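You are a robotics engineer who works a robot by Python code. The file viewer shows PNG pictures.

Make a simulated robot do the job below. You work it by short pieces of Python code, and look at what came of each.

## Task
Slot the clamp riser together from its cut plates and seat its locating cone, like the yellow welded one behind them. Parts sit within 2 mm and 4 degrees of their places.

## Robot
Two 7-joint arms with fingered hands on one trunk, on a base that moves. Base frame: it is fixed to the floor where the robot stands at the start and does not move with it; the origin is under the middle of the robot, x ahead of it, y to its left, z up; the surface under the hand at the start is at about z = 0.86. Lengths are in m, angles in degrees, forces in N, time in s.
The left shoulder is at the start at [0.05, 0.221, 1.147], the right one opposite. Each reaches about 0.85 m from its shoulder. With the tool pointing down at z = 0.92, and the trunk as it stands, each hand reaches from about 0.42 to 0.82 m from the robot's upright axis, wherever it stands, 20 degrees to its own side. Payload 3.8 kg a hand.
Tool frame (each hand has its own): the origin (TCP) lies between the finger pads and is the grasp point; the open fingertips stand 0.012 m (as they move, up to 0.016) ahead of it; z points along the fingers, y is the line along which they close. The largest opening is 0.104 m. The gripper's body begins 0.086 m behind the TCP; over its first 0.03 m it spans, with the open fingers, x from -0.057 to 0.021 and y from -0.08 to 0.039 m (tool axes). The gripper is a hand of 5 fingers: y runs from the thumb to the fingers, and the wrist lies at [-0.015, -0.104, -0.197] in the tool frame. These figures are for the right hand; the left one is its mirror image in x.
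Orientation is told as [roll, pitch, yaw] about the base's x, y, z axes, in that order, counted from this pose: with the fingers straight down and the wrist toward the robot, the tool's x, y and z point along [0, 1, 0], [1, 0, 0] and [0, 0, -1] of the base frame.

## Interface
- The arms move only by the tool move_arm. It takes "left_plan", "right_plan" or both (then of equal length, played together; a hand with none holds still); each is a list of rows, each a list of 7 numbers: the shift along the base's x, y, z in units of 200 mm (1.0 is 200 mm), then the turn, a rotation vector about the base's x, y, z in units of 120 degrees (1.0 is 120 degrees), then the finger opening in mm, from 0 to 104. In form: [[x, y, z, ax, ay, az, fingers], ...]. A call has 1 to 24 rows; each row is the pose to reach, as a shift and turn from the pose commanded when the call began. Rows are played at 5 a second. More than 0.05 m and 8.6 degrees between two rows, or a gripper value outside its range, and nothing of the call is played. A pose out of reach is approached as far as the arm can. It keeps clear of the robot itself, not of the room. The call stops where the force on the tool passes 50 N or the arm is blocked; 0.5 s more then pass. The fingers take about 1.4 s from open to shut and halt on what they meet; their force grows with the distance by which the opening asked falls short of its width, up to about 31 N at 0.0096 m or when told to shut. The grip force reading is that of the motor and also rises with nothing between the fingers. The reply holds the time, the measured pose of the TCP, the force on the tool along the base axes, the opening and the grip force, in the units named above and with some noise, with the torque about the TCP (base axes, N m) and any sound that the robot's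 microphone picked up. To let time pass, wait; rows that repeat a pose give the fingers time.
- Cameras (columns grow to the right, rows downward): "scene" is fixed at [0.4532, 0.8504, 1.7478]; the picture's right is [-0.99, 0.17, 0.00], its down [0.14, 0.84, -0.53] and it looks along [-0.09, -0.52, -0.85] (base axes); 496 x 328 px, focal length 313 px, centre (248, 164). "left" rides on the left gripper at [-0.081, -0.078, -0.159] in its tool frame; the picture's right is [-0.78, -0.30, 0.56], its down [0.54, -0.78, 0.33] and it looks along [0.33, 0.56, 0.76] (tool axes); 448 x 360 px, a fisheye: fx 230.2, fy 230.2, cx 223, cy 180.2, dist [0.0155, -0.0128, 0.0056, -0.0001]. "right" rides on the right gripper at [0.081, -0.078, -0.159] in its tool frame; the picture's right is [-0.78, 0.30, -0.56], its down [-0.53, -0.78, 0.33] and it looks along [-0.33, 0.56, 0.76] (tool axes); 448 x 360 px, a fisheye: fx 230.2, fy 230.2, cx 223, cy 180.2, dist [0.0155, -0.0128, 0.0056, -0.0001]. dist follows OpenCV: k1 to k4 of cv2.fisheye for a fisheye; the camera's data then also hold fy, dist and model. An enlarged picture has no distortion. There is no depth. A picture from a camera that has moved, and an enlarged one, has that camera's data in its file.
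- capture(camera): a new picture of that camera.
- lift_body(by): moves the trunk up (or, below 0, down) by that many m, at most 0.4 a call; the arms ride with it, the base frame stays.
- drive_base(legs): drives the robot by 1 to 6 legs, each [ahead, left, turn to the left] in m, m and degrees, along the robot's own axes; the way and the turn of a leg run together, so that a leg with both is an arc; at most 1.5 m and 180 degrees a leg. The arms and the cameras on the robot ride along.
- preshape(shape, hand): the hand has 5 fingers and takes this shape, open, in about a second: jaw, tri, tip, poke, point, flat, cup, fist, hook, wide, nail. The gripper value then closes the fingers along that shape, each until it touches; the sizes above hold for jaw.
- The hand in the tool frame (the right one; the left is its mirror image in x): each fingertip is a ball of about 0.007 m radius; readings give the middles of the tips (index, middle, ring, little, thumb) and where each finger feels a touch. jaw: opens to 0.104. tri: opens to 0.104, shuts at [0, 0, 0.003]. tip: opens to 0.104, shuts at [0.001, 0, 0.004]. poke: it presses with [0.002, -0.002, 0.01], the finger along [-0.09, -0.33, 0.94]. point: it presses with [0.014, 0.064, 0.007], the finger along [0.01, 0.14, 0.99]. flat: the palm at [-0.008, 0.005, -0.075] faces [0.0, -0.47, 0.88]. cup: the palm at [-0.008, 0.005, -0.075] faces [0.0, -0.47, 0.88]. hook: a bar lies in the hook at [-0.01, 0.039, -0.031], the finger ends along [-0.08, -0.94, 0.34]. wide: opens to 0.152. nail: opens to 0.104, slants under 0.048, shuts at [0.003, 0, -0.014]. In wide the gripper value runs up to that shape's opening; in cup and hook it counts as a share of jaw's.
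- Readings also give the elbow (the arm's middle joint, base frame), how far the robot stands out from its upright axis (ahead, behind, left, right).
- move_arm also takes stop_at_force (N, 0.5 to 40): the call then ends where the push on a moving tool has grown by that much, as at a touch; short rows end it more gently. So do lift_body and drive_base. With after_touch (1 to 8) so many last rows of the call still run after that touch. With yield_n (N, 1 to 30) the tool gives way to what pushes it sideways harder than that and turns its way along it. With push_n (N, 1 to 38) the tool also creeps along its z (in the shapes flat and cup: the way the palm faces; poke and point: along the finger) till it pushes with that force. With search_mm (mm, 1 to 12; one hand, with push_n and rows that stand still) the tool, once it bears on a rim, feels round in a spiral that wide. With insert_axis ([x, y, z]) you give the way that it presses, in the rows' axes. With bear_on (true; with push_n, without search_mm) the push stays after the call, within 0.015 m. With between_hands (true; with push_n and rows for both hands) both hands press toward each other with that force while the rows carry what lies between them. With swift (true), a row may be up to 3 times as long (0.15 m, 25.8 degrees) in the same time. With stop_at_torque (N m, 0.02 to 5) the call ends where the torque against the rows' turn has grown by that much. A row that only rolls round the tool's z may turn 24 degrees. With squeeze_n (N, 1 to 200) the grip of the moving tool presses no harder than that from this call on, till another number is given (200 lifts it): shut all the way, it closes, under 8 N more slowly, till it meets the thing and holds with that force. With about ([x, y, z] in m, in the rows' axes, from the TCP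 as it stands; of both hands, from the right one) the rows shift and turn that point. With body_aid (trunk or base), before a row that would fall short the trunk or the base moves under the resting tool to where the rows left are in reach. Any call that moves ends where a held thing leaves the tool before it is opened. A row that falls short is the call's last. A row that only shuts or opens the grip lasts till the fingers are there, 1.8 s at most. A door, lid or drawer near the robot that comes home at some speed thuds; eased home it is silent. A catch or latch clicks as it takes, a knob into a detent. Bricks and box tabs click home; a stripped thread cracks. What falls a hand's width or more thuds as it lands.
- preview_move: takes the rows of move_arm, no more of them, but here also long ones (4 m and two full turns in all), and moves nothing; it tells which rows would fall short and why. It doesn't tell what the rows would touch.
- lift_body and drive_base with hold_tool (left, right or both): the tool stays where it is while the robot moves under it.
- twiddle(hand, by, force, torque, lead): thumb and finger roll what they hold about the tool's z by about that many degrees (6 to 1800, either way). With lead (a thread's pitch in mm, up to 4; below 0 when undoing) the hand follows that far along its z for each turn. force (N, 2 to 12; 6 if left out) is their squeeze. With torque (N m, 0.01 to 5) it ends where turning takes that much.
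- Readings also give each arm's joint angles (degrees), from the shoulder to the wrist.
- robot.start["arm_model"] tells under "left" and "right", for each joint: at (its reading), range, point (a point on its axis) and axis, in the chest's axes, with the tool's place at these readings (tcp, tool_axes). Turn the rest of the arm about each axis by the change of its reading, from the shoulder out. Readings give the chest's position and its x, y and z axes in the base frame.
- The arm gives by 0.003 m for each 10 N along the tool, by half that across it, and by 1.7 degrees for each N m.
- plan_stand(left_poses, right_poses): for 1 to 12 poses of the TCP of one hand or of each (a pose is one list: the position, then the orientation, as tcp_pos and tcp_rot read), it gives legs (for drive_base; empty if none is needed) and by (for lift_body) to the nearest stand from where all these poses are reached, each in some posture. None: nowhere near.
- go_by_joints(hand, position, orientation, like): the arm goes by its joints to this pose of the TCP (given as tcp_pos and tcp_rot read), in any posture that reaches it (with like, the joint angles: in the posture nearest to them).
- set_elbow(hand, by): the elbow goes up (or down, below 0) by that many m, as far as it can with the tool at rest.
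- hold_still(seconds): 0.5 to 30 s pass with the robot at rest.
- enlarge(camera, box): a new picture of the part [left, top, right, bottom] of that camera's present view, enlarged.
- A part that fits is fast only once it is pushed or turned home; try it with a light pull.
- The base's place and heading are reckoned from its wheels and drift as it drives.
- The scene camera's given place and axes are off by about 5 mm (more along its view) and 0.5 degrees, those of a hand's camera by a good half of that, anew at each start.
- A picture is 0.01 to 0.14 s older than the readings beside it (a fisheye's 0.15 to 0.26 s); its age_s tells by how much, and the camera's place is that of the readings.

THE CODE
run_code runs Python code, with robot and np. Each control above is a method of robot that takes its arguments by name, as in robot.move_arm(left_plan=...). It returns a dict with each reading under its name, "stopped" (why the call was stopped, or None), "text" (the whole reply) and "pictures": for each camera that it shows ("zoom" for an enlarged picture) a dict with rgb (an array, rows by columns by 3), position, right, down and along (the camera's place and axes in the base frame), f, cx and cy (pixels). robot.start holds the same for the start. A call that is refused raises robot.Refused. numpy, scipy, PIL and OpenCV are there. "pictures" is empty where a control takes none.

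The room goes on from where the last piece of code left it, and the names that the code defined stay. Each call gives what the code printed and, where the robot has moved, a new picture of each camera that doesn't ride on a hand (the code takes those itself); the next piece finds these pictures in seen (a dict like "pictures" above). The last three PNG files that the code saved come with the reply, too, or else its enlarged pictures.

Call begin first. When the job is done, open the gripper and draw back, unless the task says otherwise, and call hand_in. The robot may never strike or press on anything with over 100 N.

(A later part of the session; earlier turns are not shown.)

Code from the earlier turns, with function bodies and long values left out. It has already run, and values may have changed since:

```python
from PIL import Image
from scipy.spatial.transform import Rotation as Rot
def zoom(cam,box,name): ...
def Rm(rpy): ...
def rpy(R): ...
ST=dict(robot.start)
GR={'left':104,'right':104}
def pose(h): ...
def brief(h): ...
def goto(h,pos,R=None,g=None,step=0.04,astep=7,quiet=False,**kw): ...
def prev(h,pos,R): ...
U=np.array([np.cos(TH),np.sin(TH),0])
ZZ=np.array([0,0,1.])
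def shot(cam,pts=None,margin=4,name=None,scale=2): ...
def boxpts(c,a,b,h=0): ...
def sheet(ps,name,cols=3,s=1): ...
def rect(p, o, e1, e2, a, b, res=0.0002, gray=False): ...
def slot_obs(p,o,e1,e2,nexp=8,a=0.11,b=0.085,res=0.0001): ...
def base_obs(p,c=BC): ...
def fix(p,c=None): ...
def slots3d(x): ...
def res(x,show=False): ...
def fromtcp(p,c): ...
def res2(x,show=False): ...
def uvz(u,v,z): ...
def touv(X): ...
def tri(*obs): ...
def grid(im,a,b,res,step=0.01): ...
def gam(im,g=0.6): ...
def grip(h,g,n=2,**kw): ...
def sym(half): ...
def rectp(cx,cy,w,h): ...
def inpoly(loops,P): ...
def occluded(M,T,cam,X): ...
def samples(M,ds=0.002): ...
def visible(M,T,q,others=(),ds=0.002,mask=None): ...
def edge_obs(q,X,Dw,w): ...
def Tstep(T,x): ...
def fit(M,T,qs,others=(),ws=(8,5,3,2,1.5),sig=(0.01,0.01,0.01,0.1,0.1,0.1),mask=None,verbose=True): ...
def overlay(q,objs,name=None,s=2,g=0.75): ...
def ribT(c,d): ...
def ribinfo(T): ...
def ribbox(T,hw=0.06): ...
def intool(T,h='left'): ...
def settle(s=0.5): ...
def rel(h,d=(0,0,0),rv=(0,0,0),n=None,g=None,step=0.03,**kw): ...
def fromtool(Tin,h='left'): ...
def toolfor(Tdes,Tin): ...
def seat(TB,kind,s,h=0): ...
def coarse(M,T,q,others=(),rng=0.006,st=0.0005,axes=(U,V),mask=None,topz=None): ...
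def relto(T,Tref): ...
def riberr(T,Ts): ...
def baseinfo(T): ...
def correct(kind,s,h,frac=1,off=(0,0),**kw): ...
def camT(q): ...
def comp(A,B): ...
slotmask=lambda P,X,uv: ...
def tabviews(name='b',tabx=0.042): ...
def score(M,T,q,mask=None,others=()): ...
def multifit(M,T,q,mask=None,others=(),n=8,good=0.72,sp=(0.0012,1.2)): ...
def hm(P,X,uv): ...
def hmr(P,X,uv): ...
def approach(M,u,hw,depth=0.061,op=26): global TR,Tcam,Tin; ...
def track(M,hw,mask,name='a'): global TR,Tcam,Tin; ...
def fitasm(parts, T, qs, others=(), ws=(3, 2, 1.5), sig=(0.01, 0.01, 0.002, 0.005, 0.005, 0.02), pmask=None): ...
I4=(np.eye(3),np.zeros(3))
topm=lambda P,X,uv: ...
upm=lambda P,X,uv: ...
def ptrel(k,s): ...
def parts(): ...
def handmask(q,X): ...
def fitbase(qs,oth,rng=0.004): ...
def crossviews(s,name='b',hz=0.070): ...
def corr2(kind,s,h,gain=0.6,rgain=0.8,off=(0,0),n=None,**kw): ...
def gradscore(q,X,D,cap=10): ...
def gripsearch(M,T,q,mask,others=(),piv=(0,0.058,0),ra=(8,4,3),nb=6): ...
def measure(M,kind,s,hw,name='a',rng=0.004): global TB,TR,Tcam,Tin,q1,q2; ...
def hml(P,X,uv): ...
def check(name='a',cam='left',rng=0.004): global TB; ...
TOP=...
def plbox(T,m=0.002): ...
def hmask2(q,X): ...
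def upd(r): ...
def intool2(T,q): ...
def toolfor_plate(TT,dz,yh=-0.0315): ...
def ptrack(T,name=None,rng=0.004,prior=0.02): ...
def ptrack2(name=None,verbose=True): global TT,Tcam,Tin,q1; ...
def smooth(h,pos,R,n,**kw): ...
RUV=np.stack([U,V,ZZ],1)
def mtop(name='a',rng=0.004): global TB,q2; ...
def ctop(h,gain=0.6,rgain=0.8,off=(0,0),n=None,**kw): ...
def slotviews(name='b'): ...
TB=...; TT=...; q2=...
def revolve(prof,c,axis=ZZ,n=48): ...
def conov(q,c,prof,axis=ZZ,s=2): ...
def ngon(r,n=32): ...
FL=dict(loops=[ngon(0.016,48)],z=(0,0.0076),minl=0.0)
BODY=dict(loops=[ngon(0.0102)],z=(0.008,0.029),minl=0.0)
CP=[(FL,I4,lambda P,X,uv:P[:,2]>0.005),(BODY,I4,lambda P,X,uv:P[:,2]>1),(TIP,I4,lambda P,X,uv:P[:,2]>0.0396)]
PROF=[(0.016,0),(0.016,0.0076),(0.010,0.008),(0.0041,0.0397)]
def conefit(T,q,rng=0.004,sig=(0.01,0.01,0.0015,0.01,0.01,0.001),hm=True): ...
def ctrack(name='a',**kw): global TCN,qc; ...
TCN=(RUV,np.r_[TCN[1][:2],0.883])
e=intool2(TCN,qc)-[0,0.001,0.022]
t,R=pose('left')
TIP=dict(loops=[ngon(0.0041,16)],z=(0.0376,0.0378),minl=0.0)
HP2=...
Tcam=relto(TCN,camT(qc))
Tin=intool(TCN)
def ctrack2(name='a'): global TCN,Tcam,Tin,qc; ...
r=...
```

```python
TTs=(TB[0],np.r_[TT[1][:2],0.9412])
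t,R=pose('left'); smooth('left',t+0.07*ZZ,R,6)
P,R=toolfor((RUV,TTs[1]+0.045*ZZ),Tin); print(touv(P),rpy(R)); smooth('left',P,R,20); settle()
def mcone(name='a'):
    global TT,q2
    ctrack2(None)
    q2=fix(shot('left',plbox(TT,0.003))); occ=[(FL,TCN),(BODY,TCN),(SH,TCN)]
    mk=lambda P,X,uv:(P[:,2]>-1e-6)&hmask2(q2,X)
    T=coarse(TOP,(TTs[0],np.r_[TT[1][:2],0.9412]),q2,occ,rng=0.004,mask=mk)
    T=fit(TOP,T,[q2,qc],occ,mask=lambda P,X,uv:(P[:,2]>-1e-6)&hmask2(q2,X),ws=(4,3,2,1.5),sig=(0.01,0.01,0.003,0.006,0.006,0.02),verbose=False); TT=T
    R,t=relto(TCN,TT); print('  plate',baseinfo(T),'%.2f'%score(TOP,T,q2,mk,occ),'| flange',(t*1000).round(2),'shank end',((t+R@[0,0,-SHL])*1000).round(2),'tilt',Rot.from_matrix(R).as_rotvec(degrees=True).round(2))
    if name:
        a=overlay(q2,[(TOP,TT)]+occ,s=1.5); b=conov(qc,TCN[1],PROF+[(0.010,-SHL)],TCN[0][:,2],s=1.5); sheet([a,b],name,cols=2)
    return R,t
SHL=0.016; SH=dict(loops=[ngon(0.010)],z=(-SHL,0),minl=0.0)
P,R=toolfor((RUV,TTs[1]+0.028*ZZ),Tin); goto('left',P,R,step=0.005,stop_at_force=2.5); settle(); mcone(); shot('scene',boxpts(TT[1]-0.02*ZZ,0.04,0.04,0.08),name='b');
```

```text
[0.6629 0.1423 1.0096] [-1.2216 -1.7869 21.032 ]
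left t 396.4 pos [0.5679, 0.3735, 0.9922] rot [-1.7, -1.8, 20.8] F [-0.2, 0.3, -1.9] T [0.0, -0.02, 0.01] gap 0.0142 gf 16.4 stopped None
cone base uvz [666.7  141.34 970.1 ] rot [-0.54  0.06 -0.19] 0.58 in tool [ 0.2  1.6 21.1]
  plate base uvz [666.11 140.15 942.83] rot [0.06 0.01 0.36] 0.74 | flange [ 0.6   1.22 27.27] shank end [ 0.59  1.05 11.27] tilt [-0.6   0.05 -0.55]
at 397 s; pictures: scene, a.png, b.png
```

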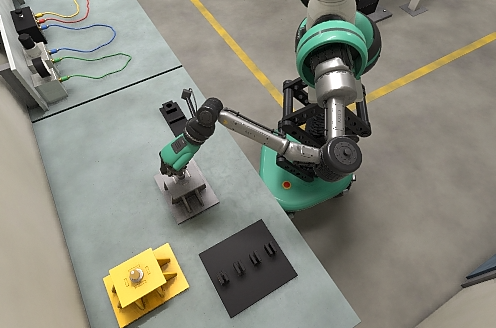

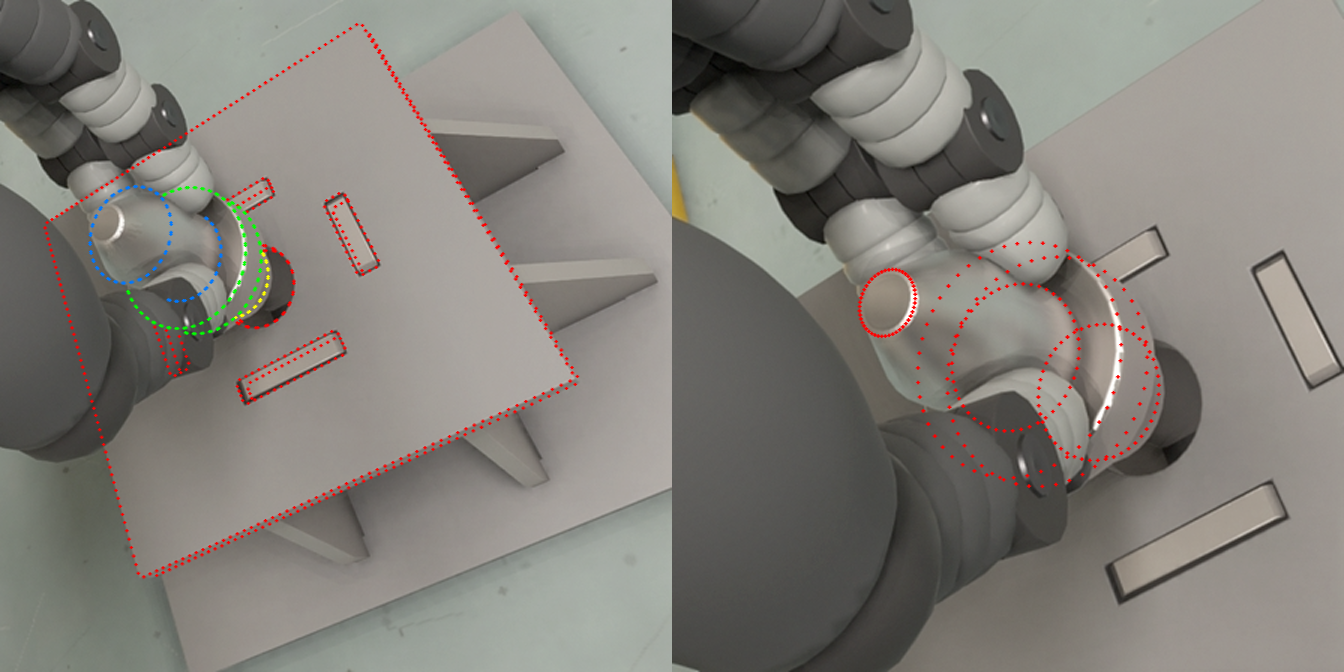

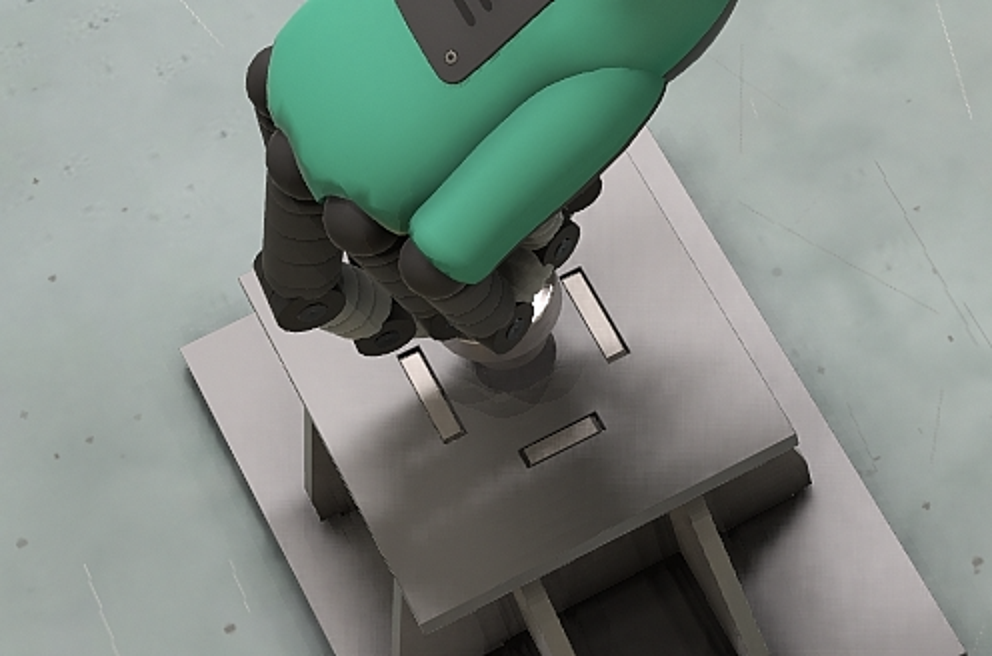

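```python
def ccone(h,gain=0.6,n=None,**kw):
    R,t=relto(TCN,TT); end=t+R@[0,0,-SHL*0.8]
    d=TT[0]@np.r_[-end[:2]*gain,h-t[2]]
    r=rel('left',d,n=n or max(2,int(np.ceil(np.linalg.norm(d)/0.002))),**kw); st=r['stopped']; settle(); print('  moved',(touv(d)*1000).round(2),st,touv(ST['left_mean force']).round(2)); return st
for k in range(4):
    st=ccone(0.0185,stop_at_force=2); R_,t_=mcone()
    if st or np.linalg.norm((t_+R_@[0,0,-SHL])[:2])<0.0005: break
if not st:
    st=ccone(0.011,gain=0.4,stop_at_force=2.5); mcone()
```

```text
moved [-0.35 -0.64 -8.77] None [-0.08 -0.06 -1.51]
cone base uvz [666.17 141.04 960.98] rot [-0.76 -0.13 -0.2 ] 0.53 in tool [ 0.   1.7 21. ]
  plate base uvz [666.09 140.8  943.09] rot [0.15 0.09 0.47] 0.58 | flange [ 0.05  0.28 17.89] shank end [0.11 0.03 1.89] tilt [-0.91 -0.21 -0.68]
  moved [-0.05 -0.02 -6.89] None [ 0.9   0.09 -1.31]
cone base uvz [665.11 140.29 954.41] rot [-0.32 -0.19 -0.26] 0.53 in tool [-0.   1.5 21. ]
  plate base uvz [665.18 140.17 943.46] rot [0.11 0.07 0.4 ] 0.65 | flange [-0.08  0.14 10.95] shank end [-0.01  0.02 -5.05] tilt [-0.43 -0.26 -0.66]
at 400 s; pictures: scene, a.png
```

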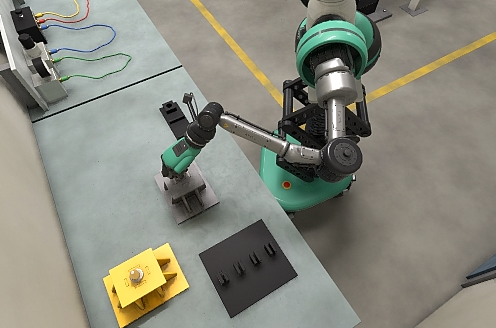

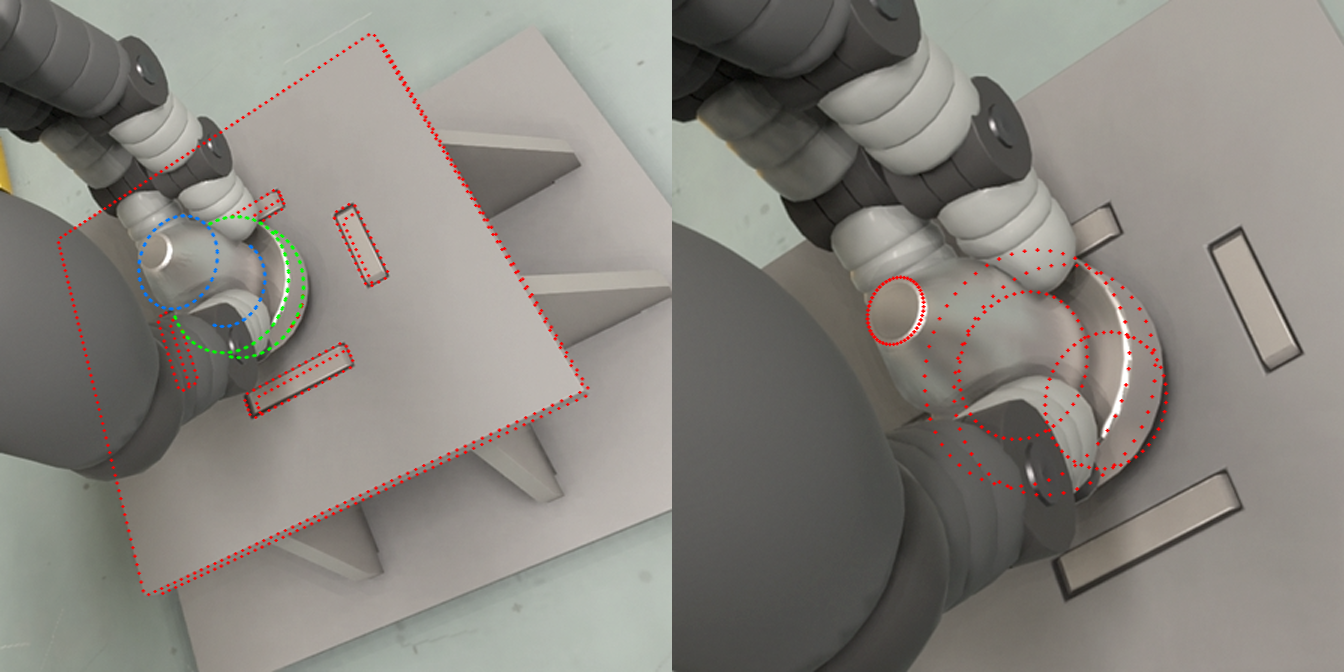

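```python
r=rel('left',-0.015*ZZ+0.0002*U,n=10,stop_at_force=5); print(r['stopped']); settle(); print(touv(ST['left_mean force'])); mcone()
```

```text
stopped in row 10 (left hand): the force on the tool changed by as much as was asked; the commanded pose now lies on the row's line, as far along as the tool got
[ 0.0137  0.2843 -0.31  ]
cone base uvz [665.69 141.53 944.61] rot [ 0.26 -0.37 -0.21] 0.61 in tool [ 0.2  1.5 21. ]
  plate base uvz [665.48 141.01 942.41] rot [0.15 0.08 0.41] 0.72 | flange [0.2  0.52 2.2 ] shank end [  0.33   0.55 -13.8 ] tilt [ 0.11 -0.45 -0.62]
at 403 s; pictures: scene, a.png
```

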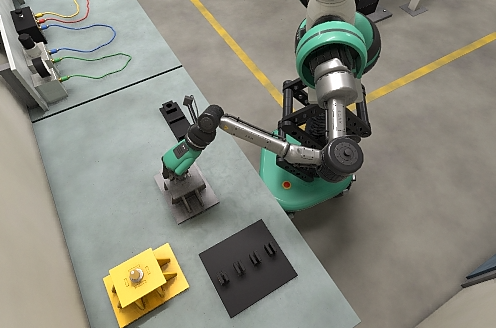

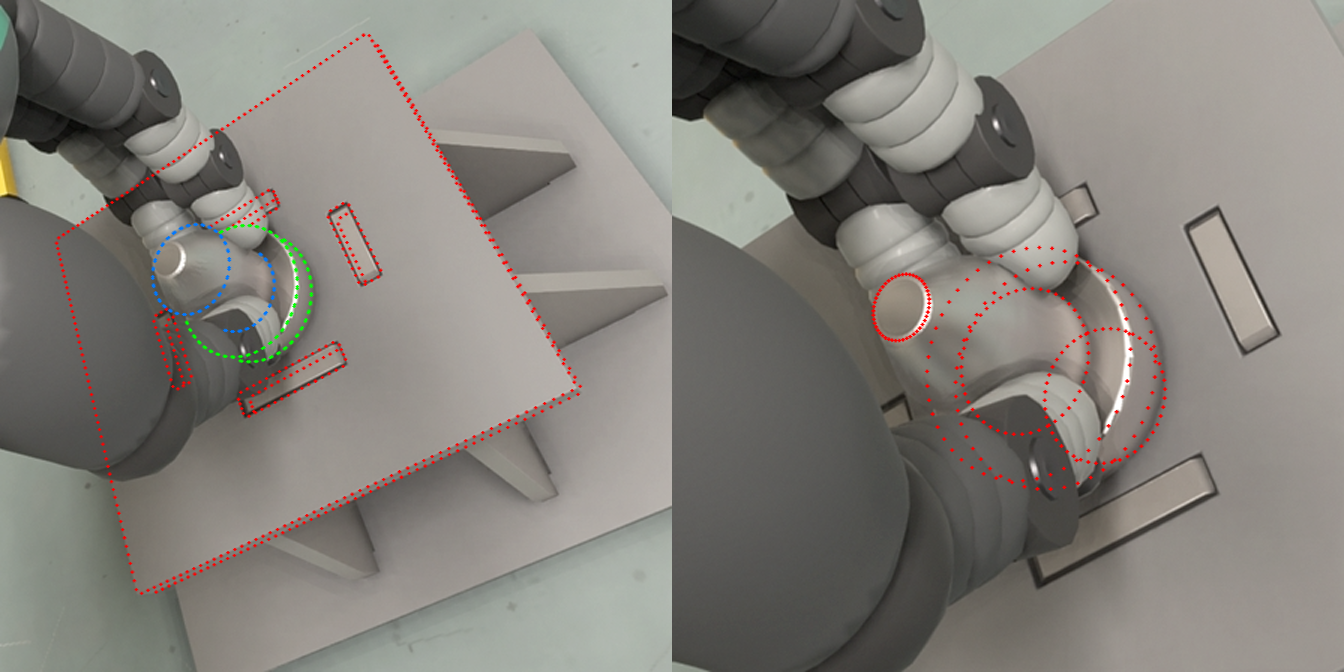

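```python
z0=pose('left')[0][2]
rel('left',-0.002*ZZ,n=4); settle(); print(touv(ST['left_mean force']),pose('left')[0][2]-z0); mcone(None)
rel('left',0.001*ZZ,n=1)
GR['left']=40; upd(robot.move_arm(left_plan=[[0,0,0,0,0,0,g] for g in (12,18,26,40,40)])); settle(); print(ST['left_mean force'],ST.get('left_touch'))
r=rel('left',0.05*ZZ,n=6,stop_at_force=3); print(r['stopped'])
goto('left',uvz(0.56,0.22,1.03),[0,-25,21]); settle()
qa=fix(shot('left',np.r_[boxpts(TB[1],0.07,0.095,0.0),boxpts(TT[1],0.05,0.056,0.04)],margin=2,name='a'))
qb=fix(shot('left',boxpts(TT[1],0.035,0.035,0.04),name='b'))
```

```text
[0.4873 0.4545 2.18  ] -9.999999999998899e-05
cone base uvz [666.12 140.52 944.36] rot [ 0.04 -0.51 -0.19] 0.58 in tool [ 1.   2.  20.7]
  plate base uvz [665.95 140.32 942.42] rot [0.15 0.01 0.4 ] 0.74 | flange [0.17 0.2  1.94] shank end [  0.32   0.17 -14.06] tilt [-0.11 -0.53 -0.59]
[0.13, 0.02, 0.2] None
None
left t 411.7 pos [0.4644, 0.4035, 1.027] rot [-0.2, -21.5, 21.0] F [-0.9, 0.9, 0.3] T [-0.05, 0.02, -0.02] gap 0.0393 gf 0.0 stopped None
at 412 s; pictures: scene, a.png, b.png
```

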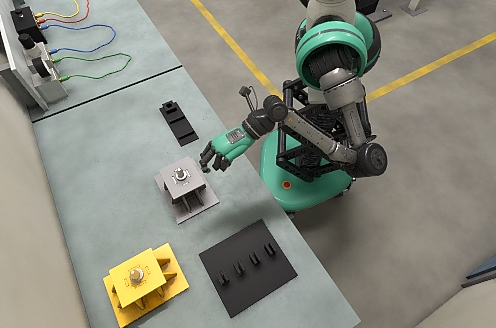

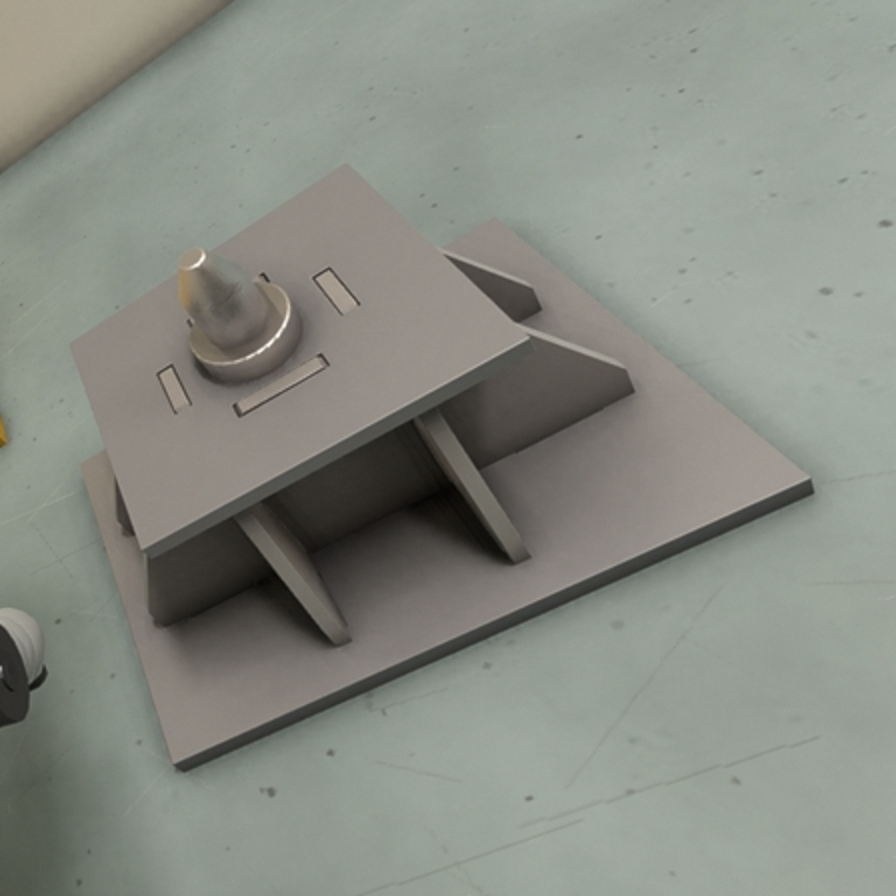

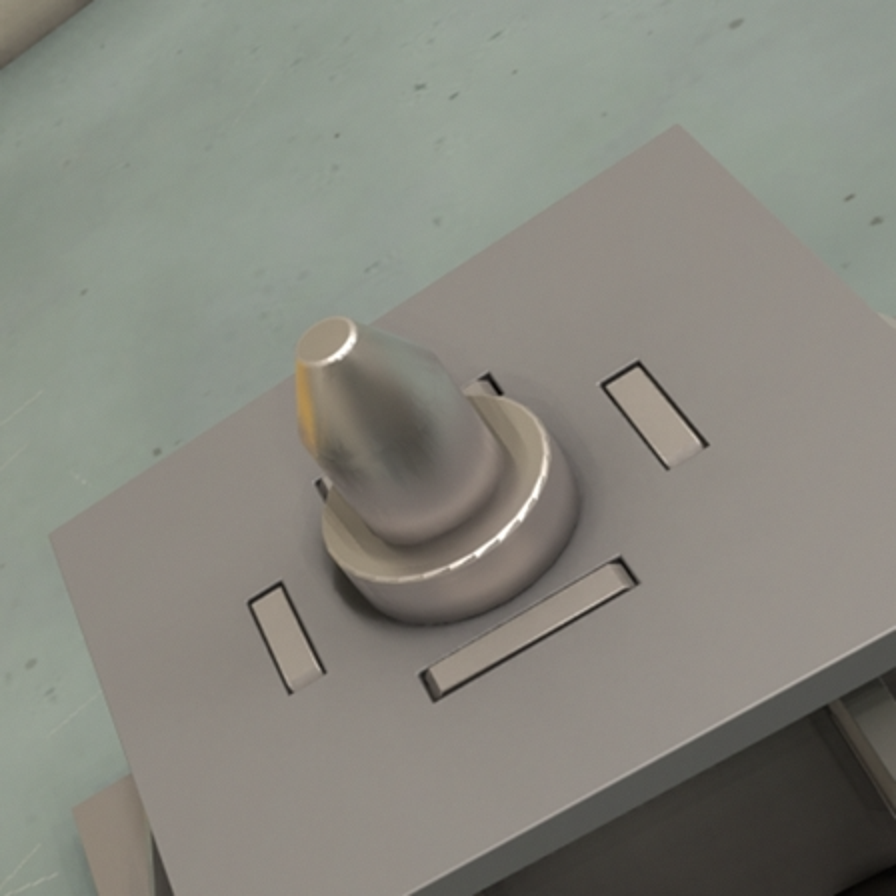

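```python
occ=[(FL,TCN),(BODY,TCN)]
T=coarse(TOP,TT,qa,occ,rng=0.005,mask=topm); T=fit(TOP,T,[qa,qb],occ,mask=lambda P,X,uv:(P[:,2]>-1e-6)|(np.abs(P[:,0])>0.04)|(np.abs(P[:,1])>0.04),ws=(4,3,2,1.5),verbose=False)
HANDPOLY=HP2; TB,sb=fitbase([qa],[(TOP,T)],0.005); R,t=relto(T,comp(TB,(np.eye(3),np.array([0,0,0.076])))); print('top vs seat',t*1000,Rot.from_matrix(R).as_rotvec(degrees=True),sb)
a=conov(qb,T[1],[(0.016,0),(0.016,0.0095),(0.0041,0.040)],T[0][:,2],s=1.6); b=overlay(qa,[(TOP,T)]+[(m,comp(TB,tr)) for m,tr,_ in parts()],s=1.6); sheet([a,b],'a',cols=2)
goto('left',uvz(0.50,0.28,1.10),[0,0,15]); upd(robot.preshape(shape='jaw',hand='left')); grip('left',104,squeeze_n=200)
print(prev('left',uvz(0.45,0.33,1.13),[0,0,10]).split('\n')[0]); goto('left',uvz(0.45,0.33,1.13),[0,0,10]); settle(2)
s1=shot('scene',np.r_[boxpts(TB[1],0.07,0.095,0.0),boxpts(TT[1],0.05,0.056,0.04)],margin=2); s2=shot('scene',boxpts(uvz(0.88,0.335,0.86),0.10,0.075,0.11),margin=0)
sheet([s1,s2],'b',cols=2,s=1.5)
```

```text
top vs seat [-0.4043 -0.1616  0.7054] [0.1755 0.2308 0.1371] 0.7509290846355369
left t 413.7 pos [0.3627, 0.4425, 1.1007] rot [-0.1, 0.0, 14.7] F [-0.2, -0.1, -0.6] T [0.0, -0.02, -0.01] gap 0.0393 gf 0.0 stopped None
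every row is in reach
left t 416.0 pos [0.3045, 0.4677, 1.1268] rot [-0.2, -0.2, 10.1] F [0.3, -0.1, 0.6] T [0.02, 0.01, -0.04] gap 0.1029 gf 0.0 stopped None
at 418 s; pictures: scene, a.png, b.png
```

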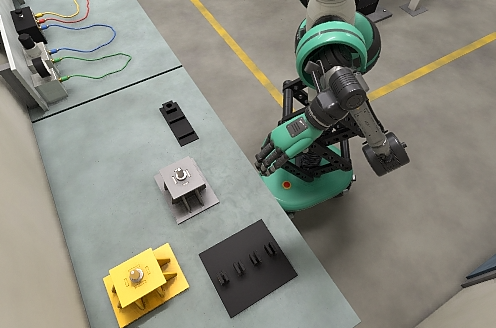

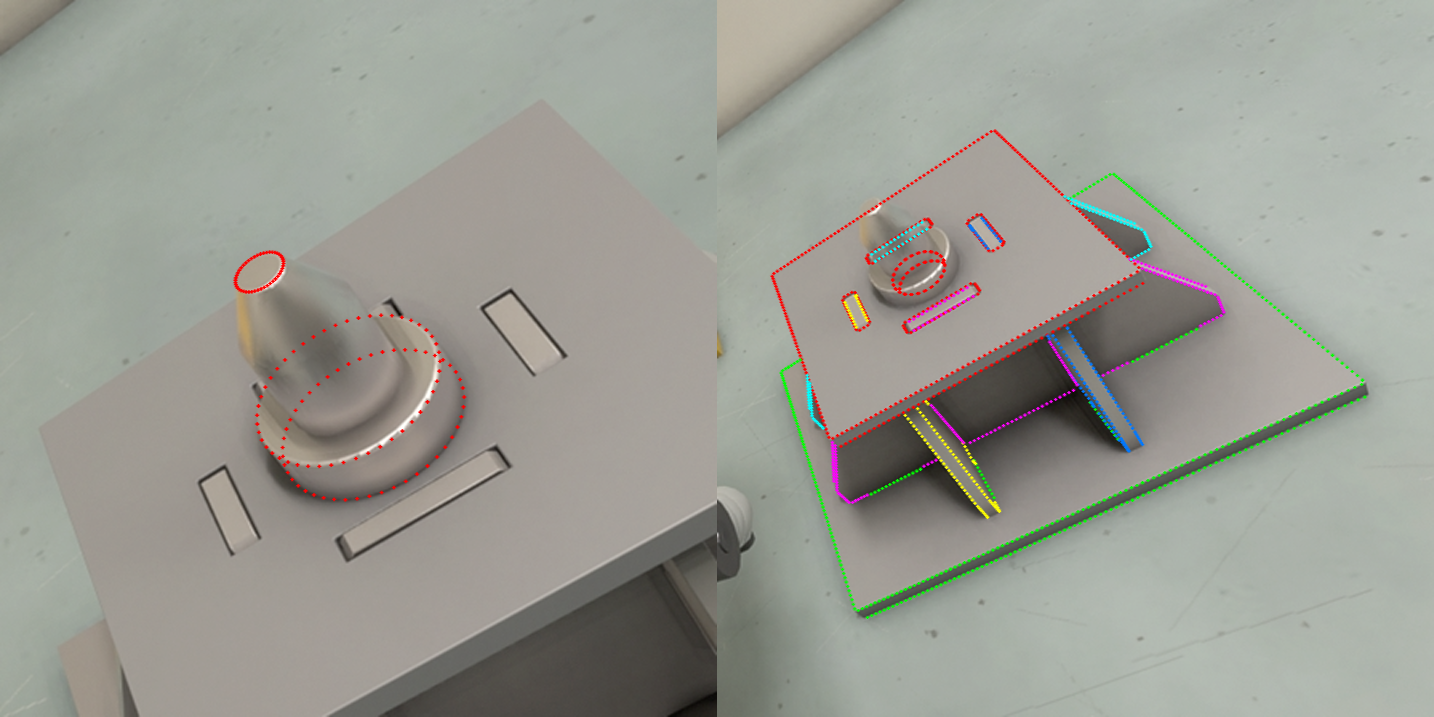

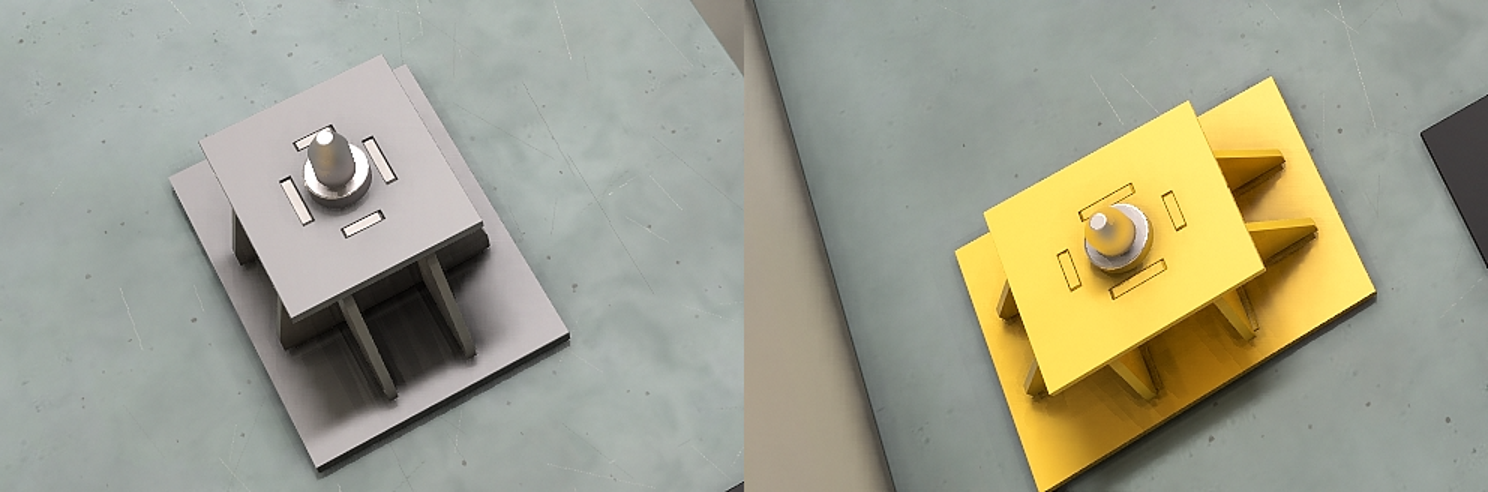

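Request:
hand_in()

```text
Handed in.
```

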